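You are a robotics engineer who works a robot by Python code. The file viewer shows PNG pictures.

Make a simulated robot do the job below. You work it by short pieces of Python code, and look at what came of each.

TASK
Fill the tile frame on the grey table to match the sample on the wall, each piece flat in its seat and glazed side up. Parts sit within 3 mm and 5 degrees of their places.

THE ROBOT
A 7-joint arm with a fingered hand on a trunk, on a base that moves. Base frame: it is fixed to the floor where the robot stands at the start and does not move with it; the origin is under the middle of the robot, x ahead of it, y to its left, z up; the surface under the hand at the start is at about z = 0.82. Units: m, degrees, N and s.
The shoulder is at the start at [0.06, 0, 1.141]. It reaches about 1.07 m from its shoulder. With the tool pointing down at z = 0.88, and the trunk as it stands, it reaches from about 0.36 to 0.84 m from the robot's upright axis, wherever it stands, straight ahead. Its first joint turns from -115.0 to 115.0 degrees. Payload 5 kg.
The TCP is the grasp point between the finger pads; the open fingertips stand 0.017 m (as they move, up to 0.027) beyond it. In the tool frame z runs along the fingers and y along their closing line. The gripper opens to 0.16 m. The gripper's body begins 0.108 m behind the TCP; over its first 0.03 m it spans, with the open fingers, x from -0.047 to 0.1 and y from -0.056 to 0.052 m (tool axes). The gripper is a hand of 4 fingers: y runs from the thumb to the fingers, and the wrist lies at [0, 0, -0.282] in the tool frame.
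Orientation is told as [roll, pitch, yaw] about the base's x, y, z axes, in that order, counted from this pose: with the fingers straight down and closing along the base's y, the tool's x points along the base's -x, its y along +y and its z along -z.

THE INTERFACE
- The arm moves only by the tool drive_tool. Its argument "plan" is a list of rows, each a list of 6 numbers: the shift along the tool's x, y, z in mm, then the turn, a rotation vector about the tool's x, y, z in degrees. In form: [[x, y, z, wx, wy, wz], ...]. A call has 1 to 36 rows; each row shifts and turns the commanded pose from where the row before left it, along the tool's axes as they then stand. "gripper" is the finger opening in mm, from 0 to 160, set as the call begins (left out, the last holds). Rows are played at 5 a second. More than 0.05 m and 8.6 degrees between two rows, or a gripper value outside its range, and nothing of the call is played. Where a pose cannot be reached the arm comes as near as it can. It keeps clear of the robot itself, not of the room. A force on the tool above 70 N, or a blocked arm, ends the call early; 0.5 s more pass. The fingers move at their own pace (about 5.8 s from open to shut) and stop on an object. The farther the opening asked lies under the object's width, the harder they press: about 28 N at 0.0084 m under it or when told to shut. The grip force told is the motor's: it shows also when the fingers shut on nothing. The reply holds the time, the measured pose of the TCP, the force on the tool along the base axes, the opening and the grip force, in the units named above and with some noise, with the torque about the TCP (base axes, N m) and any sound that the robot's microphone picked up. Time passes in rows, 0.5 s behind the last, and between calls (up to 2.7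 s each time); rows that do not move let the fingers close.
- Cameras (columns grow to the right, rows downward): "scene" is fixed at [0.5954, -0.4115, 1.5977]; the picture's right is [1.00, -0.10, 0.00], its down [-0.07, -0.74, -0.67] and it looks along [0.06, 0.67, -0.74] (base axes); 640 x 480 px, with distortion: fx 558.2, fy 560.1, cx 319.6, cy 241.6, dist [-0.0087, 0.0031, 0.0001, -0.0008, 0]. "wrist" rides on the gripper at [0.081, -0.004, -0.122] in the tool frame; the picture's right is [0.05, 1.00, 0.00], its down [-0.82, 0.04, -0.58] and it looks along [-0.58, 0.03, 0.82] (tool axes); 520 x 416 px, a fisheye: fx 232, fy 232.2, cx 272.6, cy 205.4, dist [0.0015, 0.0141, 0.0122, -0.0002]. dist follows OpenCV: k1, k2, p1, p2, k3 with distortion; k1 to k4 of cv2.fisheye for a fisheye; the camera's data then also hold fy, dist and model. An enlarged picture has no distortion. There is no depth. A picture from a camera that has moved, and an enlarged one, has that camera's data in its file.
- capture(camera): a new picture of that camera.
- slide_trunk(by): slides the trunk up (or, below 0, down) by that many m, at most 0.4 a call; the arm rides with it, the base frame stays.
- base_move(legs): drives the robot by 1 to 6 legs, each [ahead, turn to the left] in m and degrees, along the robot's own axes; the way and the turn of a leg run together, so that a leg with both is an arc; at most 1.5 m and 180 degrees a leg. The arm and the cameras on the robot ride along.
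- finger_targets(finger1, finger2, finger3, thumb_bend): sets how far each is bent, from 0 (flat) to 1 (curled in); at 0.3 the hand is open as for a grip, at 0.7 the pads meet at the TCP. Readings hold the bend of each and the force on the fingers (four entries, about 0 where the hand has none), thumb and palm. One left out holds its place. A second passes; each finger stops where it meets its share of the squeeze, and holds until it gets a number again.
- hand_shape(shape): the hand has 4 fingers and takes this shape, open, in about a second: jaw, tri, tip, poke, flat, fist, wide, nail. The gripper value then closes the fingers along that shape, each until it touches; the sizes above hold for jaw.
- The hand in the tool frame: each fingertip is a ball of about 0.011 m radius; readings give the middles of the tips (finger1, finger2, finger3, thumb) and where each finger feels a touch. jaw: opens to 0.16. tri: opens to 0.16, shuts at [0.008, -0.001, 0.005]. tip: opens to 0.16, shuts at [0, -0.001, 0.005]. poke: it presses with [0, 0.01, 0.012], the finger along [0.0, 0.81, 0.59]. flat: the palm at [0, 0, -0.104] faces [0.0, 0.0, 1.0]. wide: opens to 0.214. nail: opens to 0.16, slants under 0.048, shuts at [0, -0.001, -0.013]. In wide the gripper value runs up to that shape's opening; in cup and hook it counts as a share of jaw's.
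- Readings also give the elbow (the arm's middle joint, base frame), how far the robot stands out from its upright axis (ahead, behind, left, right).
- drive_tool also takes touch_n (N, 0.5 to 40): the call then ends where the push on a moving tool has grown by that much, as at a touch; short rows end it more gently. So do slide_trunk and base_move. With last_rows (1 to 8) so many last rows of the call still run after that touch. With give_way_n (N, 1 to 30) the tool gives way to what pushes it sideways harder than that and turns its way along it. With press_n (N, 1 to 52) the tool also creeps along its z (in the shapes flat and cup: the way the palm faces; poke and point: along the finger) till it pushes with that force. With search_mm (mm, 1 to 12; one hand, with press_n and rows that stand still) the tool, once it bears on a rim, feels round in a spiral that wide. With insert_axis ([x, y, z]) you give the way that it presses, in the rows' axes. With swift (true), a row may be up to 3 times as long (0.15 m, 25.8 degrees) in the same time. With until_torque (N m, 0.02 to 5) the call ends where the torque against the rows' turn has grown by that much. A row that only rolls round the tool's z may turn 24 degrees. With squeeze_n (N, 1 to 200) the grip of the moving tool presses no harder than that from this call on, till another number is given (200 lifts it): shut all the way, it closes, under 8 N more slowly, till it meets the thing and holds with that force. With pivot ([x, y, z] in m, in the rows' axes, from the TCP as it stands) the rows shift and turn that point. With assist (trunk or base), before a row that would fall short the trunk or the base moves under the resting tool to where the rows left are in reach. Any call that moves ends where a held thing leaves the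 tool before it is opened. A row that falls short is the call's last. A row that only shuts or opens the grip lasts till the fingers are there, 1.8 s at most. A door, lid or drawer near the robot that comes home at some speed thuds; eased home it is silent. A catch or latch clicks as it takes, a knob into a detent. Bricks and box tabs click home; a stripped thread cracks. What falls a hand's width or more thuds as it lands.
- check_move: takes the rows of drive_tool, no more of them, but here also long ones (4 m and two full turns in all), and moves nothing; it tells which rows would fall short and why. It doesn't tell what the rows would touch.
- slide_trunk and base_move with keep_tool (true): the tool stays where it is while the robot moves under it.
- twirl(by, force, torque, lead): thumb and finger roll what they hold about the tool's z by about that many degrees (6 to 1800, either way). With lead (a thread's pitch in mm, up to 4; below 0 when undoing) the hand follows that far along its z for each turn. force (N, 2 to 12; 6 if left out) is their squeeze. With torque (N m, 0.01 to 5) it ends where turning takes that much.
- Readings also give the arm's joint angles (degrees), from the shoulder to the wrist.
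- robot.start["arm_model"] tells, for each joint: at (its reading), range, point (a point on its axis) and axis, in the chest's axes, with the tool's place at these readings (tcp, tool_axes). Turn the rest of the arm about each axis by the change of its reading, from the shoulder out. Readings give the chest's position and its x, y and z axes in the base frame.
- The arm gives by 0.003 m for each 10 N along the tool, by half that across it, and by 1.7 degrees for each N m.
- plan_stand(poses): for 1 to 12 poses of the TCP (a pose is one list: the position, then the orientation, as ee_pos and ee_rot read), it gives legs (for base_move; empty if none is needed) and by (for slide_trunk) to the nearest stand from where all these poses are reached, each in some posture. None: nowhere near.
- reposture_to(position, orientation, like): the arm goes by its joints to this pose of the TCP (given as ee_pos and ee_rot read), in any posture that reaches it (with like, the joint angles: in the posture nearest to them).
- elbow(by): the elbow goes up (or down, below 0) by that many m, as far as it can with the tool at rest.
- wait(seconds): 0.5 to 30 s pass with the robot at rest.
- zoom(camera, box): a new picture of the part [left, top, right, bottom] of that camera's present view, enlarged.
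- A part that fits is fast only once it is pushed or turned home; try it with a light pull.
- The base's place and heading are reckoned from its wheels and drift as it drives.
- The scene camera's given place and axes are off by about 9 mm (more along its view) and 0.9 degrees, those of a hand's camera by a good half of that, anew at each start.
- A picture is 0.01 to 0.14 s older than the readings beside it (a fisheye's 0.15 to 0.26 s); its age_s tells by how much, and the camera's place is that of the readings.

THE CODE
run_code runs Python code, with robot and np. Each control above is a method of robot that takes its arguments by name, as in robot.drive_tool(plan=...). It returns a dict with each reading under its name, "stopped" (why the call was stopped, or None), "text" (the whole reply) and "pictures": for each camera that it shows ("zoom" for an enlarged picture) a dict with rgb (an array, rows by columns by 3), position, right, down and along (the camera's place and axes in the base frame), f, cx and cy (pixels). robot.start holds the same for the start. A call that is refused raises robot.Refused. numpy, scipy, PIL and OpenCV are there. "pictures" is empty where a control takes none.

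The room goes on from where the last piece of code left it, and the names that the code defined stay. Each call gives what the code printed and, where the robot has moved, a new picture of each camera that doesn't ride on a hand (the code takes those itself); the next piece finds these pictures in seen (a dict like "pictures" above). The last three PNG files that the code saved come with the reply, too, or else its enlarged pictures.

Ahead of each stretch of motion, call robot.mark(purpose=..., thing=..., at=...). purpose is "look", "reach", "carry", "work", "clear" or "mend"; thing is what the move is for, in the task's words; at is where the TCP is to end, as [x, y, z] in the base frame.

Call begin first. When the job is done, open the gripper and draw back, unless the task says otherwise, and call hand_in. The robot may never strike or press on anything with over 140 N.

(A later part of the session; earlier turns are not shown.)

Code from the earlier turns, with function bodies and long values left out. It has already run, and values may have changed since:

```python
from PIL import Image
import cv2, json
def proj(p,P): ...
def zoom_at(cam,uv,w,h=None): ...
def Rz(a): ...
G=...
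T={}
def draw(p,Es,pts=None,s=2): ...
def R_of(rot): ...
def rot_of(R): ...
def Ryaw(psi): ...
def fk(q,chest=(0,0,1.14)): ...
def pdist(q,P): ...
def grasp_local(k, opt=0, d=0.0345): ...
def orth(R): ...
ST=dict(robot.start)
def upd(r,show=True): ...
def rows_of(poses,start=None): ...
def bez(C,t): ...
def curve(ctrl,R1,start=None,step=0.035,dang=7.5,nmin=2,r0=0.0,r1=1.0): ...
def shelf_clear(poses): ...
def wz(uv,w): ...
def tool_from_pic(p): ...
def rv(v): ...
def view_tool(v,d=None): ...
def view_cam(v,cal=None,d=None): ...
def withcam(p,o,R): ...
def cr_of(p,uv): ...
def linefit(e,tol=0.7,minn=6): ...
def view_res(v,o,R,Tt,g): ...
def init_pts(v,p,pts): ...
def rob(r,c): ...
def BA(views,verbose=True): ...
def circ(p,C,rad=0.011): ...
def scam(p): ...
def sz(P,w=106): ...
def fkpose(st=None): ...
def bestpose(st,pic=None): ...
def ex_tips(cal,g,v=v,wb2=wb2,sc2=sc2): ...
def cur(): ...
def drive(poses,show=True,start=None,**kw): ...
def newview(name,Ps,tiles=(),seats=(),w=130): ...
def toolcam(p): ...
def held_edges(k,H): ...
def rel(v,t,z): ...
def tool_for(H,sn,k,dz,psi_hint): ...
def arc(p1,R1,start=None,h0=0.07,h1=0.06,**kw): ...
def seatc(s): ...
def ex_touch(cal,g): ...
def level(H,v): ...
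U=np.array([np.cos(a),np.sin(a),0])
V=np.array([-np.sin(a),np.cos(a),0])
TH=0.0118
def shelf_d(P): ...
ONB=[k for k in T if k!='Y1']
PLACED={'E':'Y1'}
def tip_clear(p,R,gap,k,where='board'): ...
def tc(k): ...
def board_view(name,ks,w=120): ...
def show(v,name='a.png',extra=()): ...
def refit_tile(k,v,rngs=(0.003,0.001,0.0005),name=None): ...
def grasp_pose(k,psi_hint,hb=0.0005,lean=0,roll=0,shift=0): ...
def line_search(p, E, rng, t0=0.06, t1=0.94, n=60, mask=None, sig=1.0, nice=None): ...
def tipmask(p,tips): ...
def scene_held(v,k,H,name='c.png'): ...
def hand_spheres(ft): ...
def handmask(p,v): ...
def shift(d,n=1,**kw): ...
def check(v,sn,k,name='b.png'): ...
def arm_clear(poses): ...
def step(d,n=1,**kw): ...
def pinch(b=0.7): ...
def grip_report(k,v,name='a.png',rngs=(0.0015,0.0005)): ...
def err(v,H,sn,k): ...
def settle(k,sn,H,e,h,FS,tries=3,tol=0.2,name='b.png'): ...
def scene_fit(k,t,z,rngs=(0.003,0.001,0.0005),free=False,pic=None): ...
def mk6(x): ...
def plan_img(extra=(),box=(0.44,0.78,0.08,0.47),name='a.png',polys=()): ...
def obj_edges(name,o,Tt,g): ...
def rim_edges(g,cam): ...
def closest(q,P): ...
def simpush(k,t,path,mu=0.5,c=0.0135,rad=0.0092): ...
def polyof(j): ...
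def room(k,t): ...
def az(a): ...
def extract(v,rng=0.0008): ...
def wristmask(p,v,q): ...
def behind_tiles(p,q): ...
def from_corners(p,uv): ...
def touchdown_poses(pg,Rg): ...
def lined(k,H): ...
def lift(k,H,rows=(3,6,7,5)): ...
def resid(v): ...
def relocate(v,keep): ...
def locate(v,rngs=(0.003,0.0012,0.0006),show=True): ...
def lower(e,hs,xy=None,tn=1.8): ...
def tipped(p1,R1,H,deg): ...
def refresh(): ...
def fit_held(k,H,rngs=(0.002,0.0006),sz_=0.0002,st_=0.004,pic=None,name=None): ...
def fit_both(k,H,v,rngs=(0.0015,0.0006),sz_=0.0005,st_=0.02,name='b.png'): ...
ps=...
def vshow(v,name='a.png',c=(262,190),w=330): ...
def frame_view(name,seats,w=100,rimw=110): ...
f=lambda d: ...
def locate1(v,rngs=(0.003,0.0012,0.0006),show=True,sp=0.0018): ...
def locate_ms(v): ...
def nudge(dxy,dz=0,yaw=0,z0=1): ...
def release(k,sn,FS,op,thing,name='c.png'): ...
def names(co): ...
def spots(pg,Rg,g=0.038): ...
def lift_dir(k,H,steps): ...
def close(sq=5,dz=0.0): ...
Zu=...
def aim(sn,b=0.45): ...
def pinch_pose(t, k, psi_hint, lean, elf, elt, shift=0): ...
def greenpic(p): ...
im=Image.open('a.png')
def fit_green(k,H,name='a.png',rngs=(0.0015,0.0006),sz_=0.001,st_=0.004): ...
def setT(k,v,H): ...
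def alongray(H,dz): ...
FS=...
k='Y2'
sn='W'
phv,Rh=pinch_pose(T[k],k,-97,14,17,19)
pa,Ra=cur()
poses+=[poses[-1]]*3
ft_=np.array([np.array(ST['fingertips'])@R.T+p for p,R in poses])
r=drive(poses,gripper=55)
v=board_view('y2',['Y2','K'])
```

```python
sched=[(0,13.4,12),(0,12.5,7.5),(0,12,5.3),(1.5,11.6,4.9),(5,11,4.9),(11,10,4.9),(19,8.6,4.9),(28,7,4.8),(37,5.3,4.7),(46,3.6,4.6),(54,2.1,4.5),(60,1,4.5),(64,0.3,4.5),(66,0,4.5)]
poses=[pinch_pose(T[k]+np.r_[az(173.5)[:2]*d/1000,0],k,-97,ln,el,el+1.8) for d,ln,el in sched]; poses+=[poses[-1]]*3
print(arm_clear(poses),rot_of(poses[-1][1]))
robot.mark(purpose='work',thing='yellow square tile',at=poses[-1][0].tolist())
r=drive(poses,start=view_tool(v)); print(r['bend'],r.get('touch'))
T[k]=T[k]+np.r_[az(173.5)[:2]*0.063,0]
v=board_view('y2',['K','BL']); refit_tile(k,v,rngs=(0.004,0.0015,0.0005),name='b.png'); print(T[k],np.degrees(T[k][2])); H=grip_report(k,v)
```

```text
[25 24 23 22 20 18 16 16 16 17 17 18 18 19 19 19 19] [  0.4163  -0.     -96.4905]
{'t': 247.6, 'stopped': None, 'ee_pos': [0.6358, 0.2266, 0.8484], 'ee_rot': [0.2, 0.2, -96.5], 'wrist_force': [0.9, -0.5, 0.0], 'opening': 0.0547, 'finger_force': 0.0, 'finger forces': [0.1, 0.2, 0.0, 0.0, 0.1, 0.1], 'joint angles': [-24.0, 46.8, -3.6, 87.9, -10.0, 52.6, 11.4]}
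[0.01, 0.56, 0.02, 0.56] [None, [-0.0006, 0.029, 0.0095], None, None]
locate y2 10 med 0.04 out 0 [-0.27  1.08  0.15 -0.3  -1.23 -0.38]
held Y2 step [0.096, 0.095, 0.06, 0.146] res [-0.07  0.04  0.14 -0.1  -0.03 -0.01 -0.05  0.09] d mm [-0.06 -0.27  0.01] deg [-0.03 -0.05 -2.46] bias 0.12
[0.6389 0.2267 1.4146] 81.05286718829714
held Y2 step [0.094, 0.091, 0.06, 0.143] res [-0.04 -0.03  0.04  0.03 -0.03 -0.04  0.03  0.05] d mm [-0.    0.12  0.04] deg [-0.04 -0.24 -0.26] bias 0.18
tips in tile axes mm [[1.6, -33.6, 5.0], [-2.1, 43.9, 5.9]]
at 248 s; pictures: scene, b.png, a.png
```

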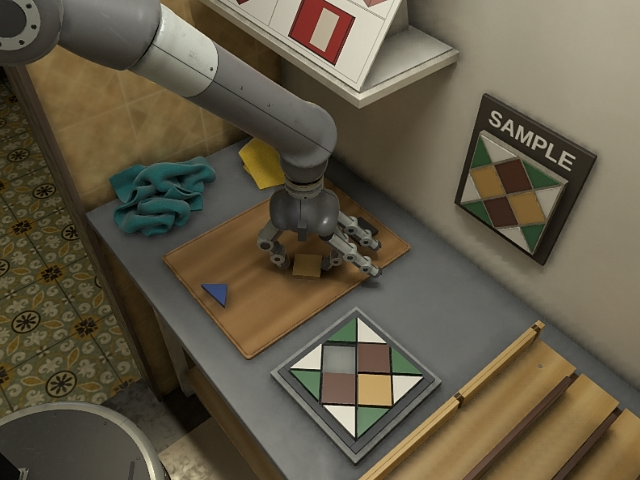

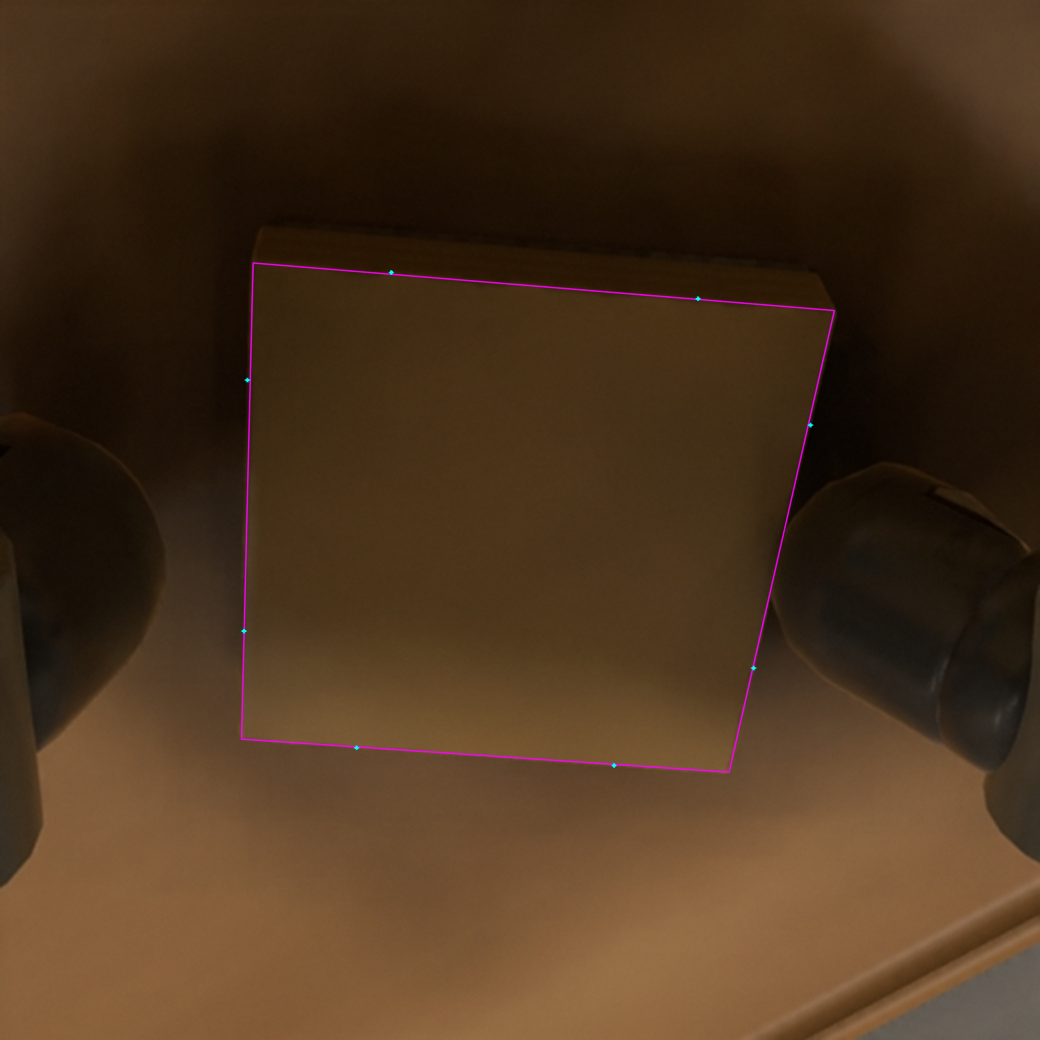

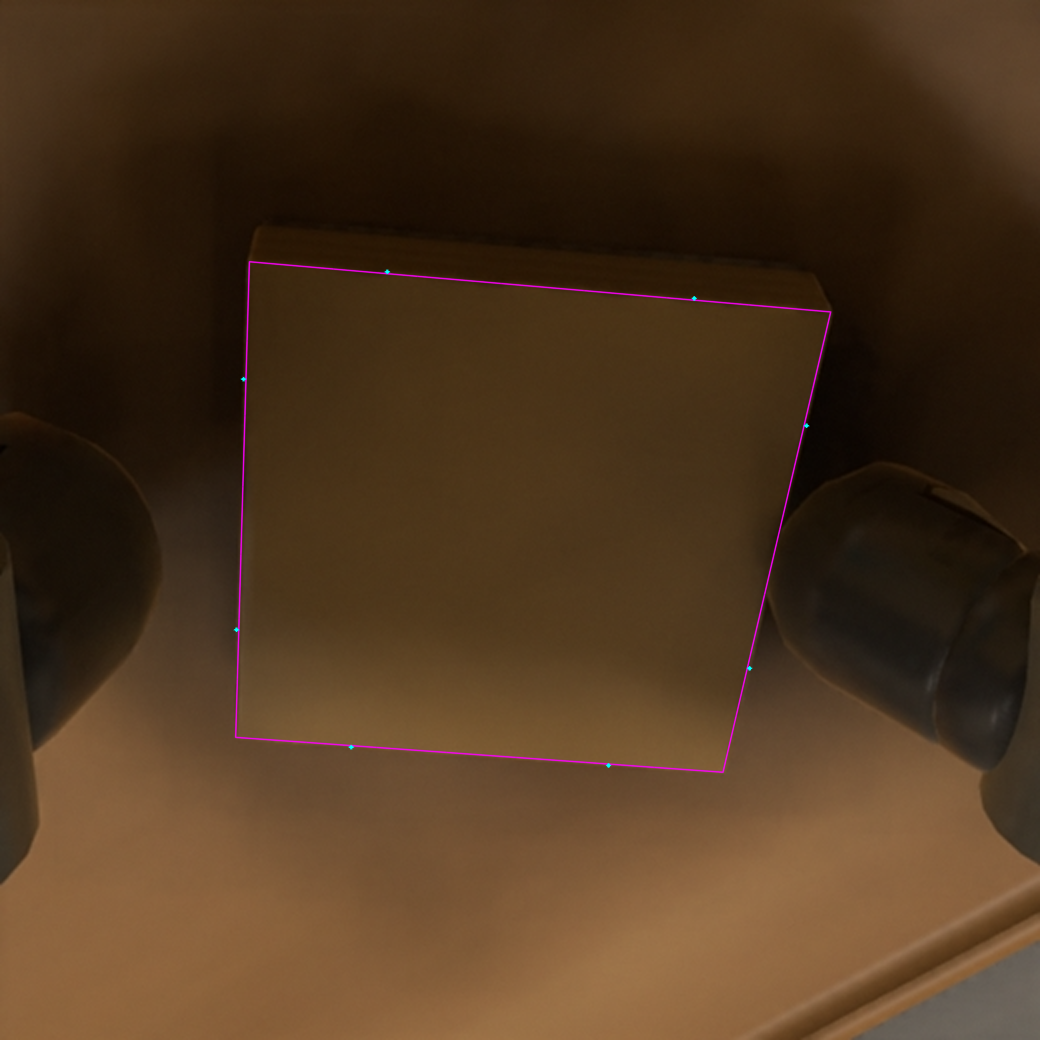

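```python
setT(k,v,H); pg,Rg,gap=grasp_pose(k,-97,roll=-0.6)
poses=[(pg+[0,0,z],Rg) for z in(0.002,0.001,0.0002,-0.0006,-0.0014,-0.0022,-0.003)]; print(arm_clear(poses),tip_clear(pg,Rg,0.055,k))
robot.mark(purpose='reach',thing='yellow square tile',at=pg.tolist())
r=drive(poses,start=view_tool(v),touch_n=2); print(r['bend'],r.get('touch'))
v=board_view('y2',['Y2','K']); H=grip_report(k,v)
if r['stopped']:
    close(dz=0.5); v=board_view('y2',['Y2','K']); H=grip_report(k,v); print(H[0])
    q_=(np.array(ST['fingertips'])[[1,3]]*[0,1,1]-H[0])@H[1]*1000
    if 0.043<ST['opening']<0.048 and np.abs(q_[:,0]).max()<2 and q_[1,2]<4.0:
        p1,R1=tool_for(H,sn,k,0.0135,-97)
        robot.mark(purpose='carry',thing='yellow square tile',at=p1.tolist())
        steps=[-U*1.5+Zu*3,-U*4+Zu*7-V*1,-U*5+Zu*7-V*3,-U*4+Zu*5-V*5]
        print(arm_clear([(cur()[0]+d/1000,cur()[1]) for d in np.cumsum(steps,0)]))
        H2,ok=lift_dir(k,H,steps); print(ok)
```

```text
[0.6387 0.2267] 80.79200580067635
[18 19 19 20 21 21 22] {'f2': (72.8, 'K'), 'th': (97.3, 'BL'), 'f1': (34.2, 'K'), 'f3': (57.2, 'rim0'), 'f1s': (21.6, 'K'), 'f3s': (49.7, 'rim0')}
{'t': 249.3, 'stopped': "stopped in row 6: the force on the tool changed by as much as was asked; the commanded pose now lies on the row's line, as far along as the tool got", 'ee_pos': [0.6401, 0.2271, 0.8442], 'ee_rot': [0.7, 0.0, -99.2], 'wrist_force': [0.4, 0.2, 0.4], 'opening': 0.0551, 'finger_force': 0.0, 'finger forces': [0.0, 0.0, 0.0, 0.0, 0.5, 0.1], 'joint angles': [-24.7, 47.5, -4.6, 87.1, -9.6, 52.5, 13.9]}
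[0.01, 0.56, 0.02, 0.56] [None, None, None, [0.0012, -0.0449, 0.0178]]
locate y2 16 med 0.068 out 1 [-0.43  1.06 -0.04  1.   -1.16  0.17]
held Y2 step [0.088, 0.096, 0.056, 0.172] res [-0.04 -0.01  0.07 -0.   -0.03 -0.03  0.02  0.05] d mm [0.03 0.11 0.04] deg [-0.05 -0.23  0.03] bias 0.17
tips in tile axes mm [[0.5, -38.4, 1.8], [0.4, 39.2, 2.2]]
{'t': 251.0, 'stopped': None, 'ee_pos': [0.64, 0.2272, 0.8443], 'ee_rot': [0.7, 0.0, -99.2], 'wrist_force': [0.2, 0.4, 0.2], 'opening': 0.0454, 'finger_force': 4.9, 'finger forces': [0.0, 3.7, 0.0, 0.0, 4.7, 0.1], 'joint angles': [-24.7, 47.5, -4.6, 87.1, -9.6, 52.5, 13.9]}
[0.19, 0.59, 0.15, 0.58] [[0.0306, 0.105, -0.0002], [-0.0001, 0.0333, 0.006], [-0.0296, 0.1083, -0.0018], [0.0003, -0.0353, 0.0036]] [None, [-0.0005, 0.0241, 0.0072], None, [0.0001, -0.028, 0.0077]] [-0.25, -0.04, 0.33]
locate y2 14 med 0.059 out 0 [-0.36  0.95 -0.01  0.58 -1.12  1.45]
held Y2 step [0.086, 0.117, 0.054, 0.16] res [-0.05  0.04  0.13 -0.12 -0.03  0.02 -0.06  0.07] d mm [0.05 0.15 0.02] deg [-0.12 -0.14  0.17] bias 0.11
tips in tile axes mm [[0.3, -33.9, 1.7], [0.3, 34.8, 3.4]]
[-0.0003 -0.0006  0.0074]
[19 17 18 20]
{'t': 252.3, 'stopped': None, 'ee_pos': [0.6325, 0.2119, 0.8662], 'ee_rot': [0.7, 0.1, -99.1], 'wrist_force': [0.3, -0.2, -0.5], 'opening': 0.0454, 'finger_force': 5.5, 'finger forces': [0.0, 4.0, 0.0, 0.1, 3.8, 0.0], 'joint angles': [-23.8, 44.0, -4.7, 90.1, -9.9, 52.9, 12.7]}
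[0.23, 0.59, 0.23, 0.58] [None, [0.0002, 0.0232, 0.0068], None, [-0.0002, -0.0255, 0.0068]]
held Y2 step [0.063, 0.107, 0.043, 0.11] res [-0.   -0.   -0.01  0.01  0.01 -0.02 -0.    0.01] d mm [0.03 0.08 0.02] deg [ 0.25 -0.17 -0.17] bias 0.11
True
at 252 s; pictures: scene, a.png, b.png
```

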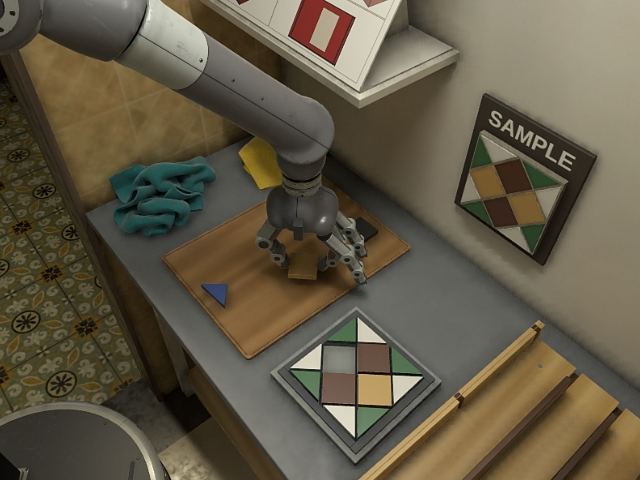

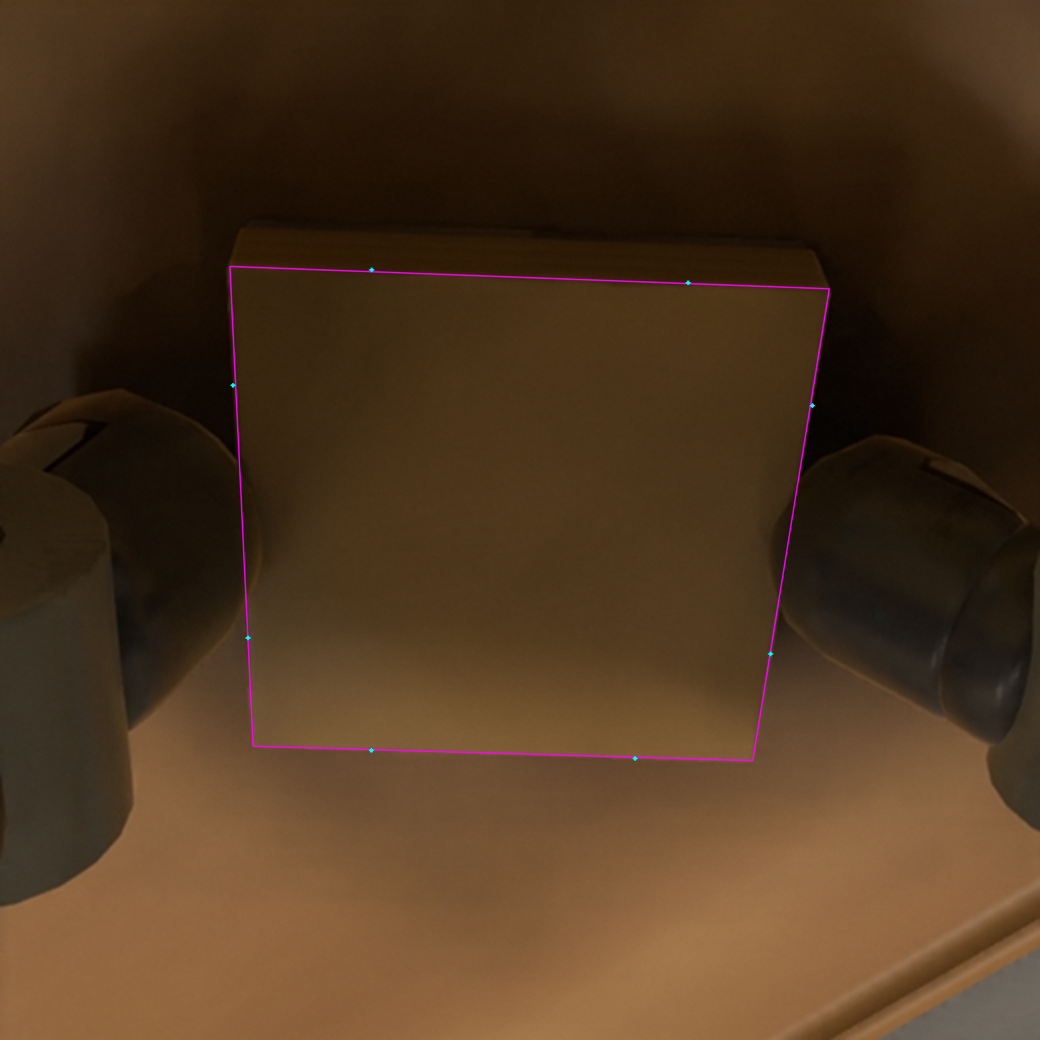

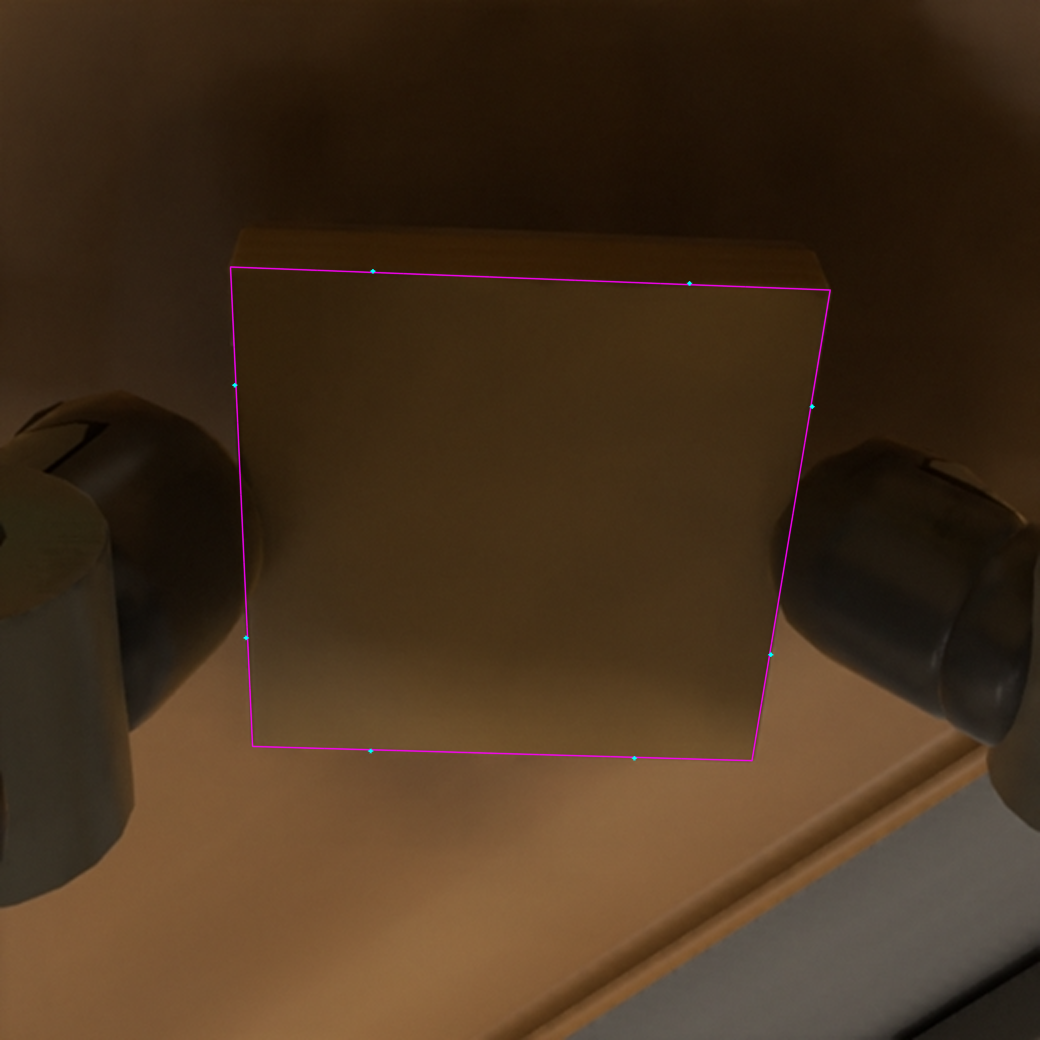

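```python
refresh(); ONB.remove(k)
AIM=az(172.7)[:2]*0.45
p1,R1=tool_for((H2[0],H[1]),sn,k,0.015,-97); p1[:2]+=AIM/1000
poses=arc(p1,R1,h0=0.014,h1=0.008,step=0.03); poses+=[poses[-1]]*3; print(rot_of(R1),arm_clear(poses),np.round([p[2] for p,R in poses],4))
if arm_clear(poses).min()>=18:
    r=drive(poses); print(r['bend'],r.get('touch'))
    FS=[]
    v=frame_view('f',FS); H3=fit_both(k,H2,v,rngs=(0.001,0.0005),sz_=0.0004,st_=0.008); e=err(v,H3,sn,k); err(v,H2,sn,k); print(AIM)
```

```text
Y1 [ 0.7239 -0.0302] 82.7 [0.03 0.04 0.04 0.02 0.02 0.05 0.04 0.03]
    E vs seat [ 0.58 -0.01 -0.07]
G1 [ 0.6294 -0.0068] 37.0 [-0.1  -0.12 -0.13 -0.18 -0.1  -0.08]
    Sw vs seat [ 0.34  0.33 -0.68]
W1 [0.7238 0.066 ] 217.7 [ 0.04  0.02  0.05  0.02 -0.    0.05]
    Nw vs seat [-0.82 -0.7  -0.03]
G4 [ 0.7071 -0.0712] 127.2 [-0.08 -0.11 -0.17 -0.14 -0.1  -0.11]
    Es vs seat [ 0.15 -0.01 -0.49]
B2 [ 0.6707 -0.0239] -7.2 [ 0.02  0.   -0.03 -0.01  0.01  0.01 -0.03 -0.01]
    S vs seat [ 0.64 -0.47  0.03]
B1 [0.7302 0.0233] 172.9 [-0.03 -0.02 -0.01 -0.01 -0.03 -0.02 -0.   -0.02]
    N vs seat [0.1  0.35 0.14]
W4 [ 0.6758 -0.0668] 38.1 [0.06 0.06 0.07 0.09 0.06 0.05]
    Se vs seat [0.26 0.31 0.34]
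W2 [0.6334 0.0243] -52.3 [0.03 0.03 0.05 0.05 0.04 0.04]
    Ws vs seat [0.32 0.04 0.03]
G2 [0.7704 0.0079] 217.6 [-0.07 -0.07 -0.11 -0.09 -0.05 -0.06]
    Ne vs seat [-0.61  1.21 -0.08]
W3 [ 0.7665 -0.024 ] 127.7 [0.02 0.03 0.04 0.03 0.03 0.03]
    En vs seat [-0.44  0.7   0.02]
G3 [0.6938 0.0701] -52.1 [ 0.    0.01  0.02  0.01 -0.    0.02]
    Wn vs seat [ 0.67 -0.63  0.17]
[  0.5861  -0.1535 -97.2952] [ 20  26  34  47  67  88 109 126 135 135 135 135] [0.874  0.8766 0.8776 0.8778 0.8776 0.8771 0.8762 0.8746 0.8693 0.8693 0.8693 0.8693]
{'t': 254.9, 'stopped': None, 'ee_pos': [0.6787, 0.0305, 0.8707], 'ee_rot': [0.8, -0.3, -97.5], 'wrist_force': [-0.3, 0.7, 0.3], 'opening': 0.0454, 'finger_force': 4.6, 'finger forces': [0.0, 3.8, 0.1, 0.0, 3.8, 0.0], 'joint angles': [-6.3, 44.5, -4.7, 88.1, -10.7, 54.6, -6.7]}
[0.23, 0.59, 0.23, 0.58] [None, [0.0, 0.0248, 0.0075], None, [0.0005, -0.0262, 0.0065]]
locate f 90 med 0.047 out 2 [-0.61  0.4  -1.02 -0.91  0.44 -1.26]
both Y2 [0.119, 0.432, 0.128, 0.214] [0.371, 0.173, 0.555] res [ 0.04 -0.04  0.04  0.04 -0.05  0.05 -0.02 -0.02 -0.06 -0.04  0.   -0.    0.08  0.11] d mm [ 0.05 -0.04  0.06] deg [-0.   -0.03  0.18] bias [0.17 0.18]
tile vs seat: xy mm [ 0.4  -0.46] height 15.8 yaw -0.14 tilt [0.04 0.08] gaps [0.17 1.04 1.08 0.22] corner z [15.7 15.8 15.8 15.8]
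tile vs seat: xy mm [ 0.35 -0.52] height 15.74 yaw -0.32 tilt [0.04 0.11] gaps [0.14 1.02 0.97 0.08] corner z [15.7 15.7 15.8 15.8]
[-0.4464  0.0572]
at 255 s; pictures: scene, b.png
```

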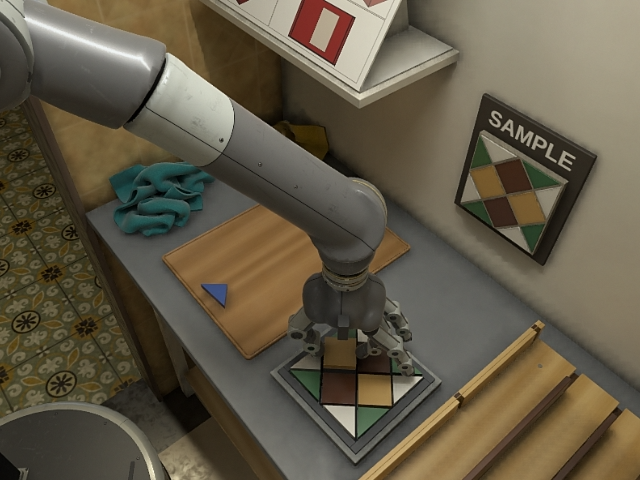

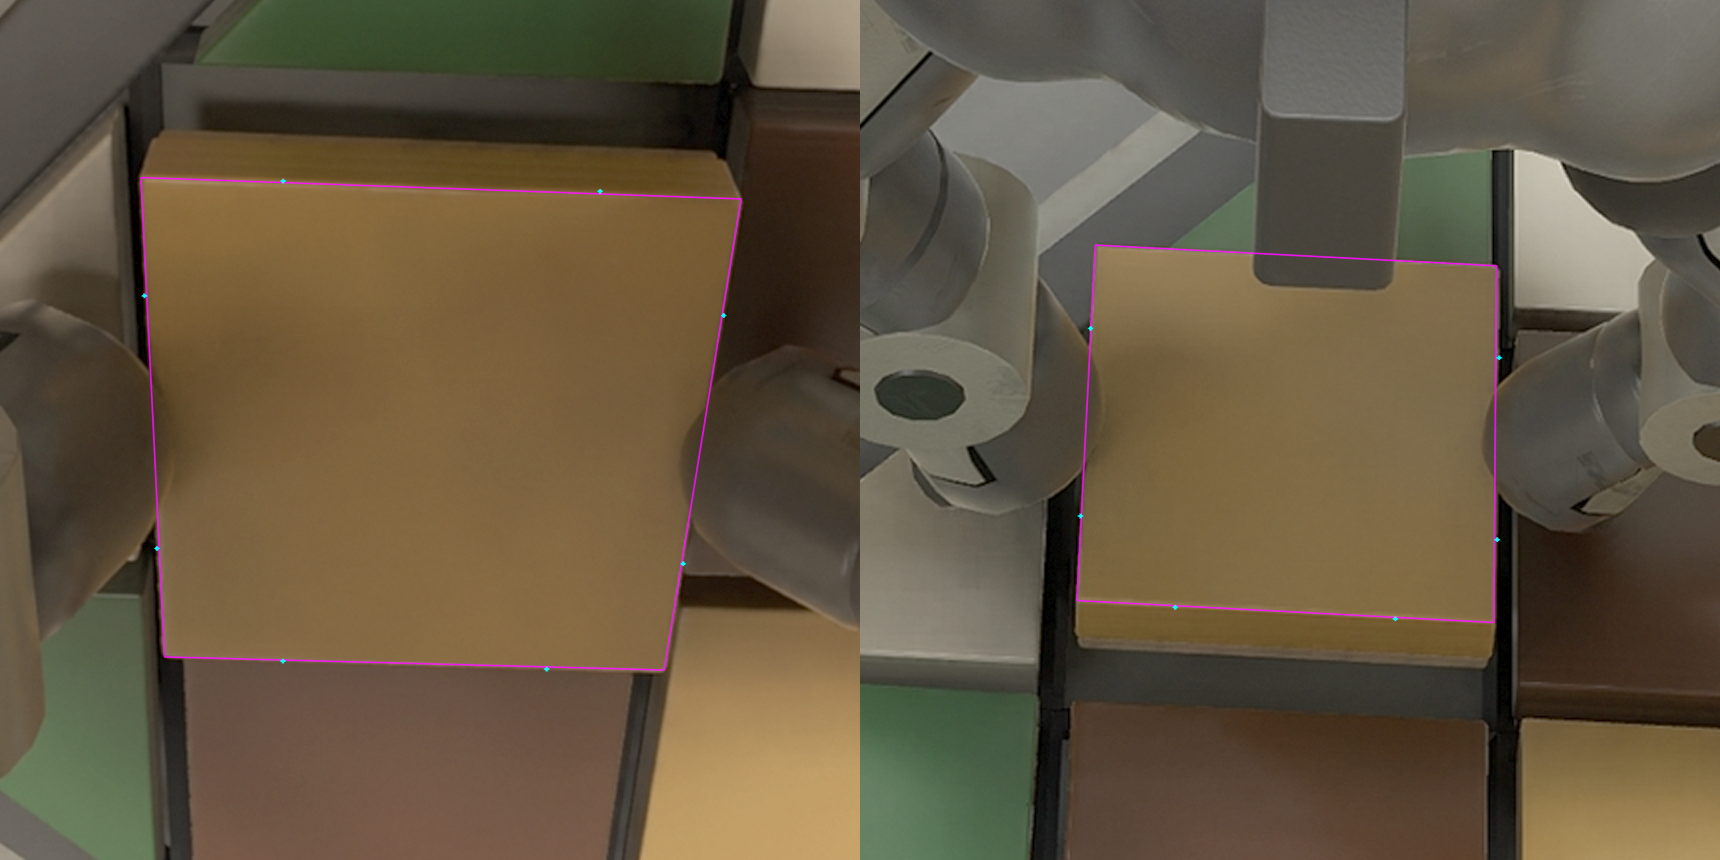

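```python
nudge([-0.35,0.3],-3.4,z0=3)
v=frame_view('f',FS); H4=fit_both(k,H3,v,rngs=(0.001,0.0005),sz_=0.0003,st_=0.008); e=err(v,H4,sn,k)
if np.abs(e['xy']-AIM).max()<0.33:
    v=release(k,sn,FS,54,'yellow square tile')
```

```text
{'t': 255.8, 'stopped': None, 'ee_pos': [0.6787, 0.03, 0.8658], 'ee_rot': [0.8, -0.4, -97.5], 'wrist_force': [-0.3, -0.1, -1.4], 'opening': 0.0454, 'finger_force': 4.9, 'finger forces': [0.0, 3.9, 0.0, 0.1, 3.8, 0.0], 'joint angles': [-6.3, 44.9, -4.7, 88.1, -10.6, 54.2, -6.5]}
[None, [-0.0004, 0.0233, 0.007], None, [-0.0001, -0.0256, 0.0064]]
locate f 86 med 0.036 out 3 [-0.31  0.76 -0.11 -0.41 -0.52 -0.21]
both Y2 [0.126, 0.455, 0.136, 0.232] [0.42, 0.184, 0.544] res [ 0.03 -0.03  0.03  0.03 -0.04  0.04 -0.01 -0.   -0.02 -0.02  0.    0.    0.06  0.04] d mm [0.01 0.   0.05] deg [-0.08 -0.08 -0.02] bias [0.19 0.17]
tile vs seat: xy mm [ 0.57 -0.4 ] height 12.53 yaw -0.17 tilt [-0.05  0.04] gaps [0.   0.94 1.23 0.29] corner z [12.5 12.5 12.5 12.6]
at 256 s; pictures: scene, b.png
```

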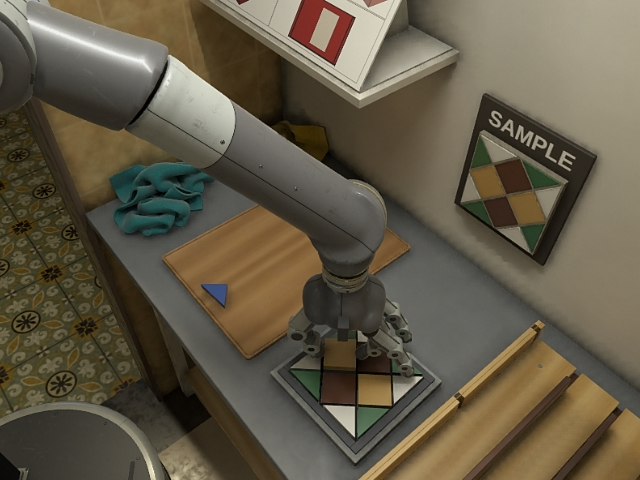

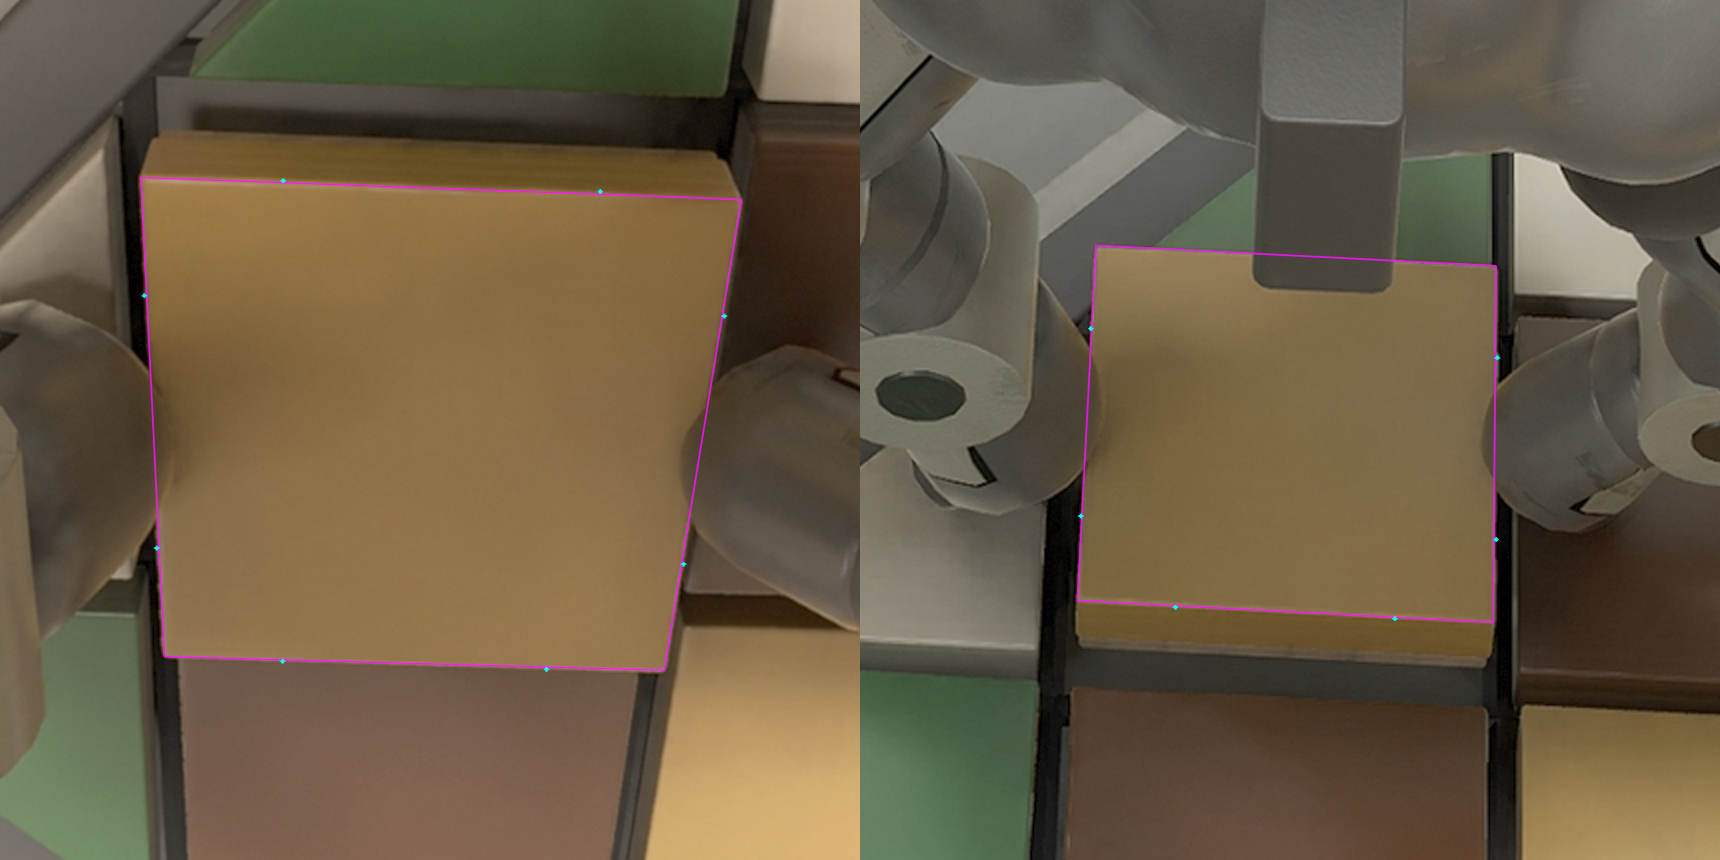

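```python
nudge([-0.7,0.25],-0.3,z0=3)
v=frame_view('f',FS); H4=fit_both(k,H3,v,rngs=(0.001,0.0005),sz_=0.0003,st_=0.008); e=err(v,H4,sn,k)
if np.abs(e['xy']-AIM).max()<0.38:
    v=release(k,sn,FS,54,'yellow square tile')
```

```text
{'t': 256.7, 'stopped': None, 'ee_pos': [0.6775, 0.0302, 0.8672], 'ee_rot': [0.7, -0.4, -97.5], 'wrist_force': [0.8, -0.1, -0.3], 'opening': 0.0454, 'finger_force': 5.0, 'finger forces': [0.1, 4.0, 0.0, 0.1, 4.3, 0.0], 'joint angles': [-6.3, 44.8, -4.7, 88.3, -10.5, 54.1, -6.5]}
[None, [-0.0001, 0.0242, 0.007], None, [0.0009, -0.0268, 0.0084]]
locate f 84 med 0.064 out 2 [-0.01  0.73 -0.83 -0.07  0.23  0.47]
both Y2 [0.126, 0.409, 0.136, 0.273] [0.433, 0.176, 0.586] res [ 0.03 -0.03  0.01  0.01 -0.04  0.03  0.01  0.    0.    0.02  0.    0.01  0.03  0.02] d mm [0.01 0.02 0.03] deg [-0.15 -0.02 -0.03] bias [0.17 0.19]
tile vs seat: xy mm [-0.32 -0.19] height 12.07 yaw -0.17 tilt [-0.06  0.04] gaps [0.91 0.85 0.33 0.39] corner z [12.1 12.  12.1 12.1]
{'t': 258.0, 'stopped': None, 'ee_pos': [0.6775, 0.0302, 0.8673], 'ee_rot': [0.7, -0.3, -97.5], 'wrist_force': [0.3, -0.9, -0.4], 'opening': 0.0538, 'finger_force': 0.0, 'finger forces': [0.0, 0.0, 0.0, 0.0, 0.0, 0.0], 'joint angles': [-6.3, 44.8, -4.7, 88.4, -10.5, 54.0, -6.5]}
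[0.04, 0.56, 0.05, 0.57] [[0.0299, 0.1198, -0.011], [0.0005, 0.0384, 0.0076], [-0.0301, 0.1222, -0.0121], [-0.0005, -0.0394, 0.0035]] None 75, 0.24]
robot x, y, heading: [0.0015, 0.0028, 0.1]
stands out: [0.816, 0.302, 0.345, 0.345]
chest position: [-0.0004, -0.0009, 1.1406]
chest axes: [[1.0, 0.0, 0.0], [0.0, 1.0, 0.0], [0.0, 0.0, 1.0]]
locate f 102 med 0.064 out 3 [ 0.39  0.84 -0.6  -0.62 -0.03 -0.69]
both Y2 [0.393, 0.435, 0.2, 0.411] [0.245, 0.599, 0.535] res [-0.04  0.02  0.02 -0.03  0.03 -0.04 -0.01  0.06  0.    0.01  0.05  0.05 -0.01  0.01] d mm [ 0.24 -0.47  0.13] deg [-0.19  0.43 -0.23] bias [0.16 0.21]
tile vs seat: xy mm [-0.52 -0.09] height 0.13 yaw -0.23 tilt [ 0.14 -0.45] gaps [1.1  0.74 0.08 0.44] corner z [ 0.  -0.1  0.2  0.4]
at 258 s; pictures: scene, b.png, c.png
```

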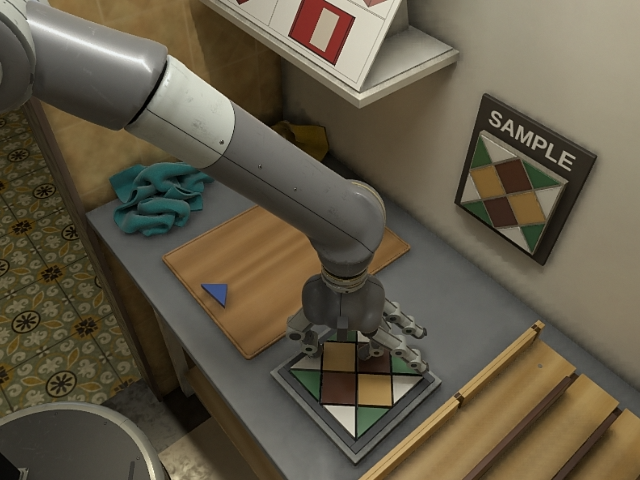

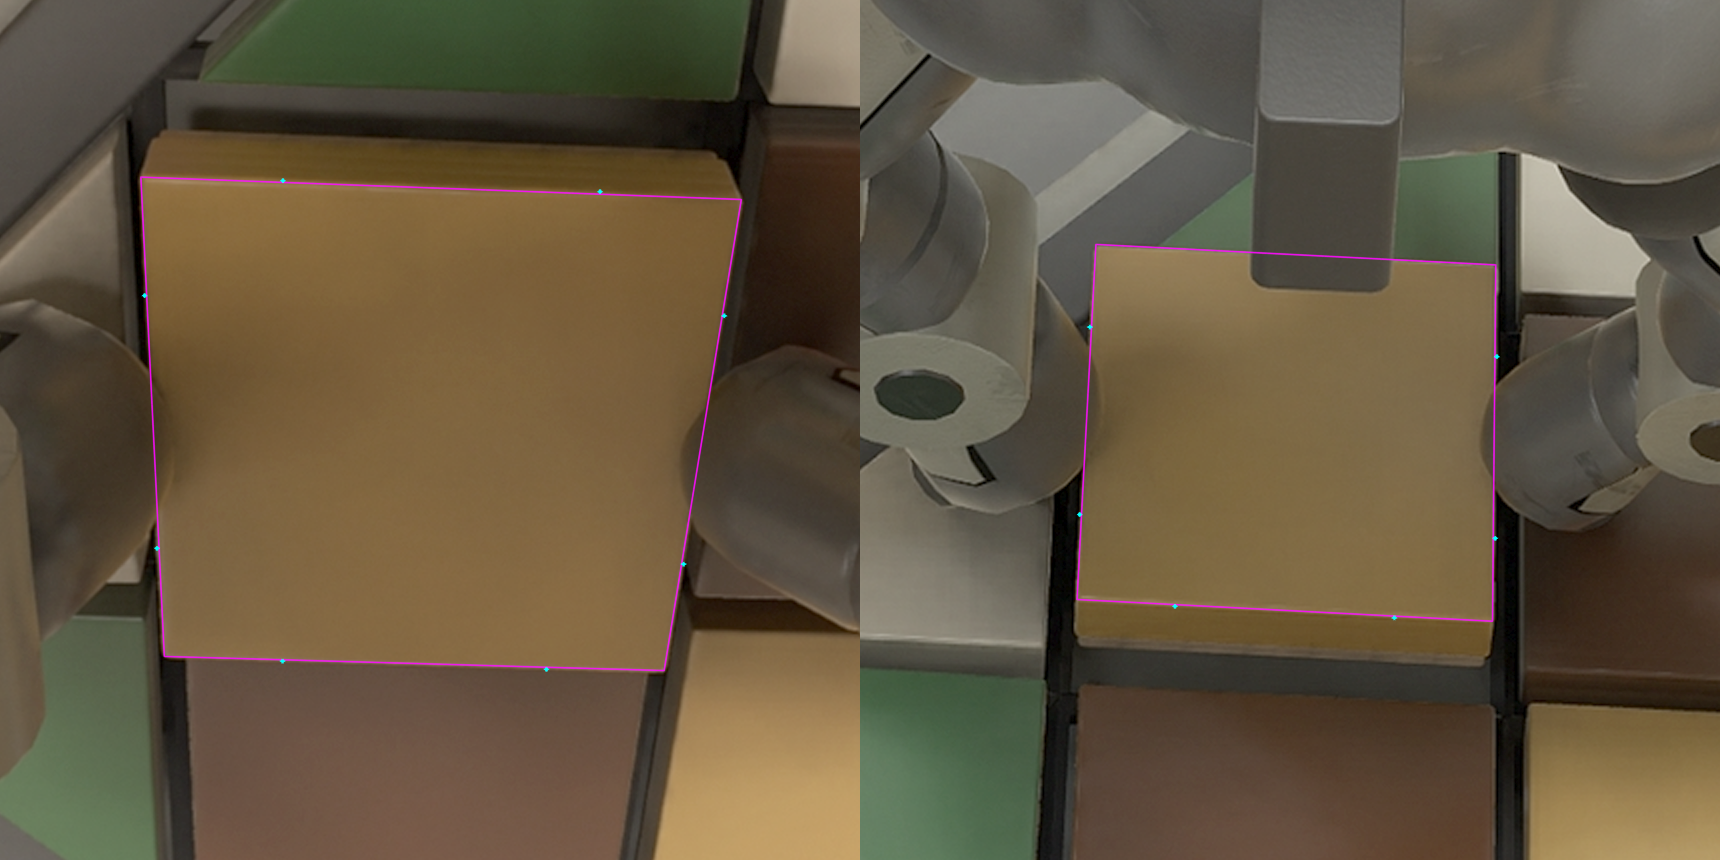

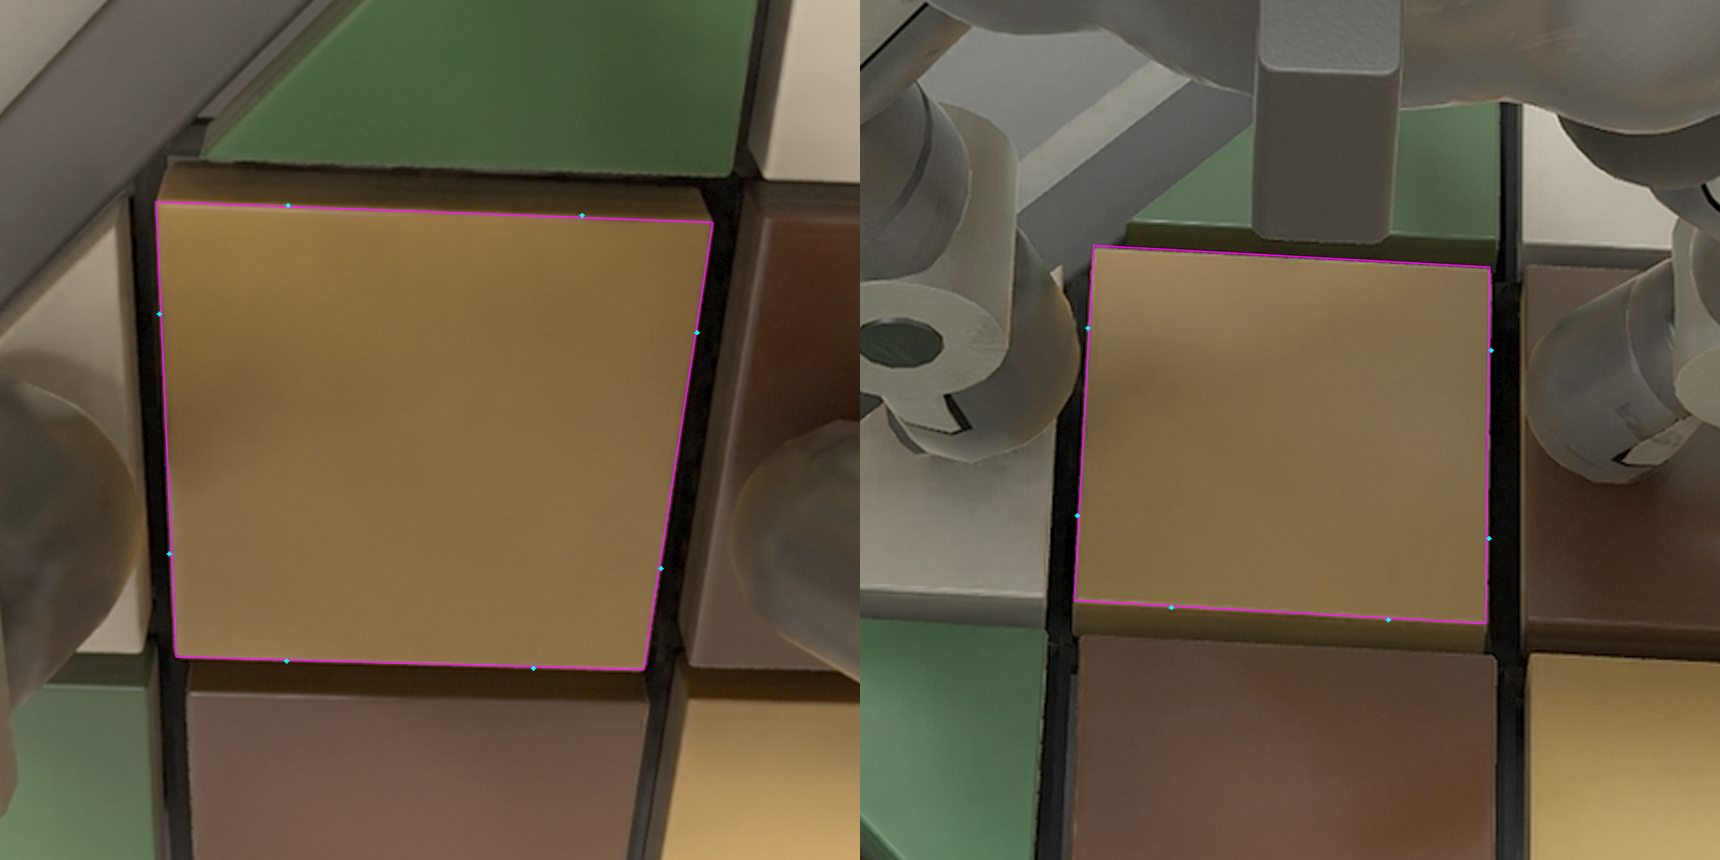

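```python
PLACED['W']='Y2'
pa,Ra=cur(); pe=np.array([0.565,0.06,0.99])
poses=curve([pa+[0,0,0.07],pe],Ra,step=0.03); poses+=[poses[-1]]*3; print(arm_clear(poses))
robot.mark(purpose='clear',thing='tile frame',at=pe.tolist())
r=drive(poses,gripper=110); print(r.get('touch'))
refresh()
pf=scam(sz([0.70,0.0,0.84],220)); ps=zoom_at('scene',(525,180),240)
im=np.hstack([cv2.resize(np.asarray(p_['rgb']).astype(np.uint8),None,fx=1.4,fy=1.4,interpolation=cv2.INTER_CUBIC) for p_ in(pf,ps)]); Image.fromarray((255*(im/255.)**0.8).astype(np.uint8)).save('a.png')
# frame seen square-on, wall side up
g_=np.linspace(-0.1,0.1,700); Vv,Uu=np.meshgrid(-g_,-g_); Pw=np.c_[Uu.ravel(),Vv.ravel(),np.full(Uu.size,TH)]@Rz(G['fa']).T+[G['fx'],G['fy'],G['fz']]
m_=proj(pf,Pw).reshape(700,700,2).astype(np.float32); Image.fromarray(cv2.remap(np.asarray(pf['rgb']).astype(np.uint8),m_[...,0],m_[...,1],cv2.INTER_CUBIC)).save('b.png')
```

```text
[134 133 133 134 139 146 153 159 159 159 159]
{'t': 260.4, 'stopped': None, 'ee_pos': [0.5657, 0.063, 0.9909], 'ee_rot': [0.6, -0.4, -97.4], 'wrist_force': [0.8, 0.0, 0.2], 'opening': 0.1091, 'finger_force': 0.1, 'finger forces': [0.2, 0.0, 0.0, 0.0, 0.0, 0.1], 'joint angles': [-11.8, 21.2, -5.3, 107.6, -14.1, 59.4, -2.8]}
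None
Y1 [ 0.7239 -0.0302] 82.6 [0.03 0.04 0.04 0.02 0.02 0.05 0.04 0.02]
    E vs seat [ 0.59 -0.01 -0.07]
G1 [ 0.6297 -0.0069] 36.8 [ 0.02 -0.05  0.08 -0.11  0.14 -0.18]
    Sw vs seat [ 0.56  0.2  -0.89]
W1 [0.7238 0.066 ] 217.7 [ 0.04  0.01  0.05  0.02 -0.    0.05]
    Nw vs seat [-0.82 -0.7  -0.03]
G4 [ 0.7071 -0.0712] 127.2 [-0.08 -0.11 -0.17 -0.14 -0.1  -0.11]
    Es vs seat [ 0.15 -0.01 -0.49]
B2 [ 0.6707 -0.0239] -7.2 [ 0.05  0.04 -0.07 -0.04  0.03  0.06 -0.06 -0.04]
    S vs seat [ 0.63 -0.51  0.04]
B1 [0.7301 0.0233] 172.9 [-0.01  0.   -0.   -0.01 -0.   -0.   -0.   -0.01]
    N vs seat [0.08 0.35 0.13]
W4 [ 0.6758 -0.0668] 38.1 [0.06 0.06 0.07 0.08 0.06 0.05]
    Se vs seat [0.26 0.31 0.34]
W2 [0.6334 0.0243] -52.2 [0.03 0.06 0.07 0.08 0.05 0.06]
    Ws vs seat [0.3  0.03 0.09]
G2 [0.7704 0.0079] 217.6 [-0.07 -0.07 -0.1  -0.09 -0.05 -0.06]
    Ne vs seat [-0.62  1.21 -0.08]
W3 [ 0.7666 -0.0241] 127.8 [0.03 0.04 0.05 0.05 0.03 0.04]
    En vs seat [-0.4   0.65  0.04]
G3 [0.6938 0.0701] -52.1 [0.01 0.02 0.02 0.02 0.01 0.02]
    Wn vs seat [ 0.63 -0.65  0.14]
Y2 [0.6763 0.0295] -97.5 [0.03 0.01 0.08 0.1  0.02 0.03 0.09 0.08]
    W vs seat [-0.54 -0.25 -0.23]
Traceback (most recent call last):
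  File "code150", line 7, in <module>
    pf=scam(sz([0.70,0.0,0.84],220)); ps=zoom_at('scene',(525,180),240)
                                         ~~~~~~~^^^^^^^^^^^^^^^^^^^^^^^
  File "code3", line 5, in zoom_at
    return robot.zoom(camera=cam,box=b)['pictures']['zoom']
           ~~~~~~~~~~^^^^^^^^^^^^^^^^^^
Refused: 645.0 is not a number from 0 to 640
at 260 s; pictures: scene, 1584_zoom.png, 1585_zoom.png, 1586_zoom.png
```

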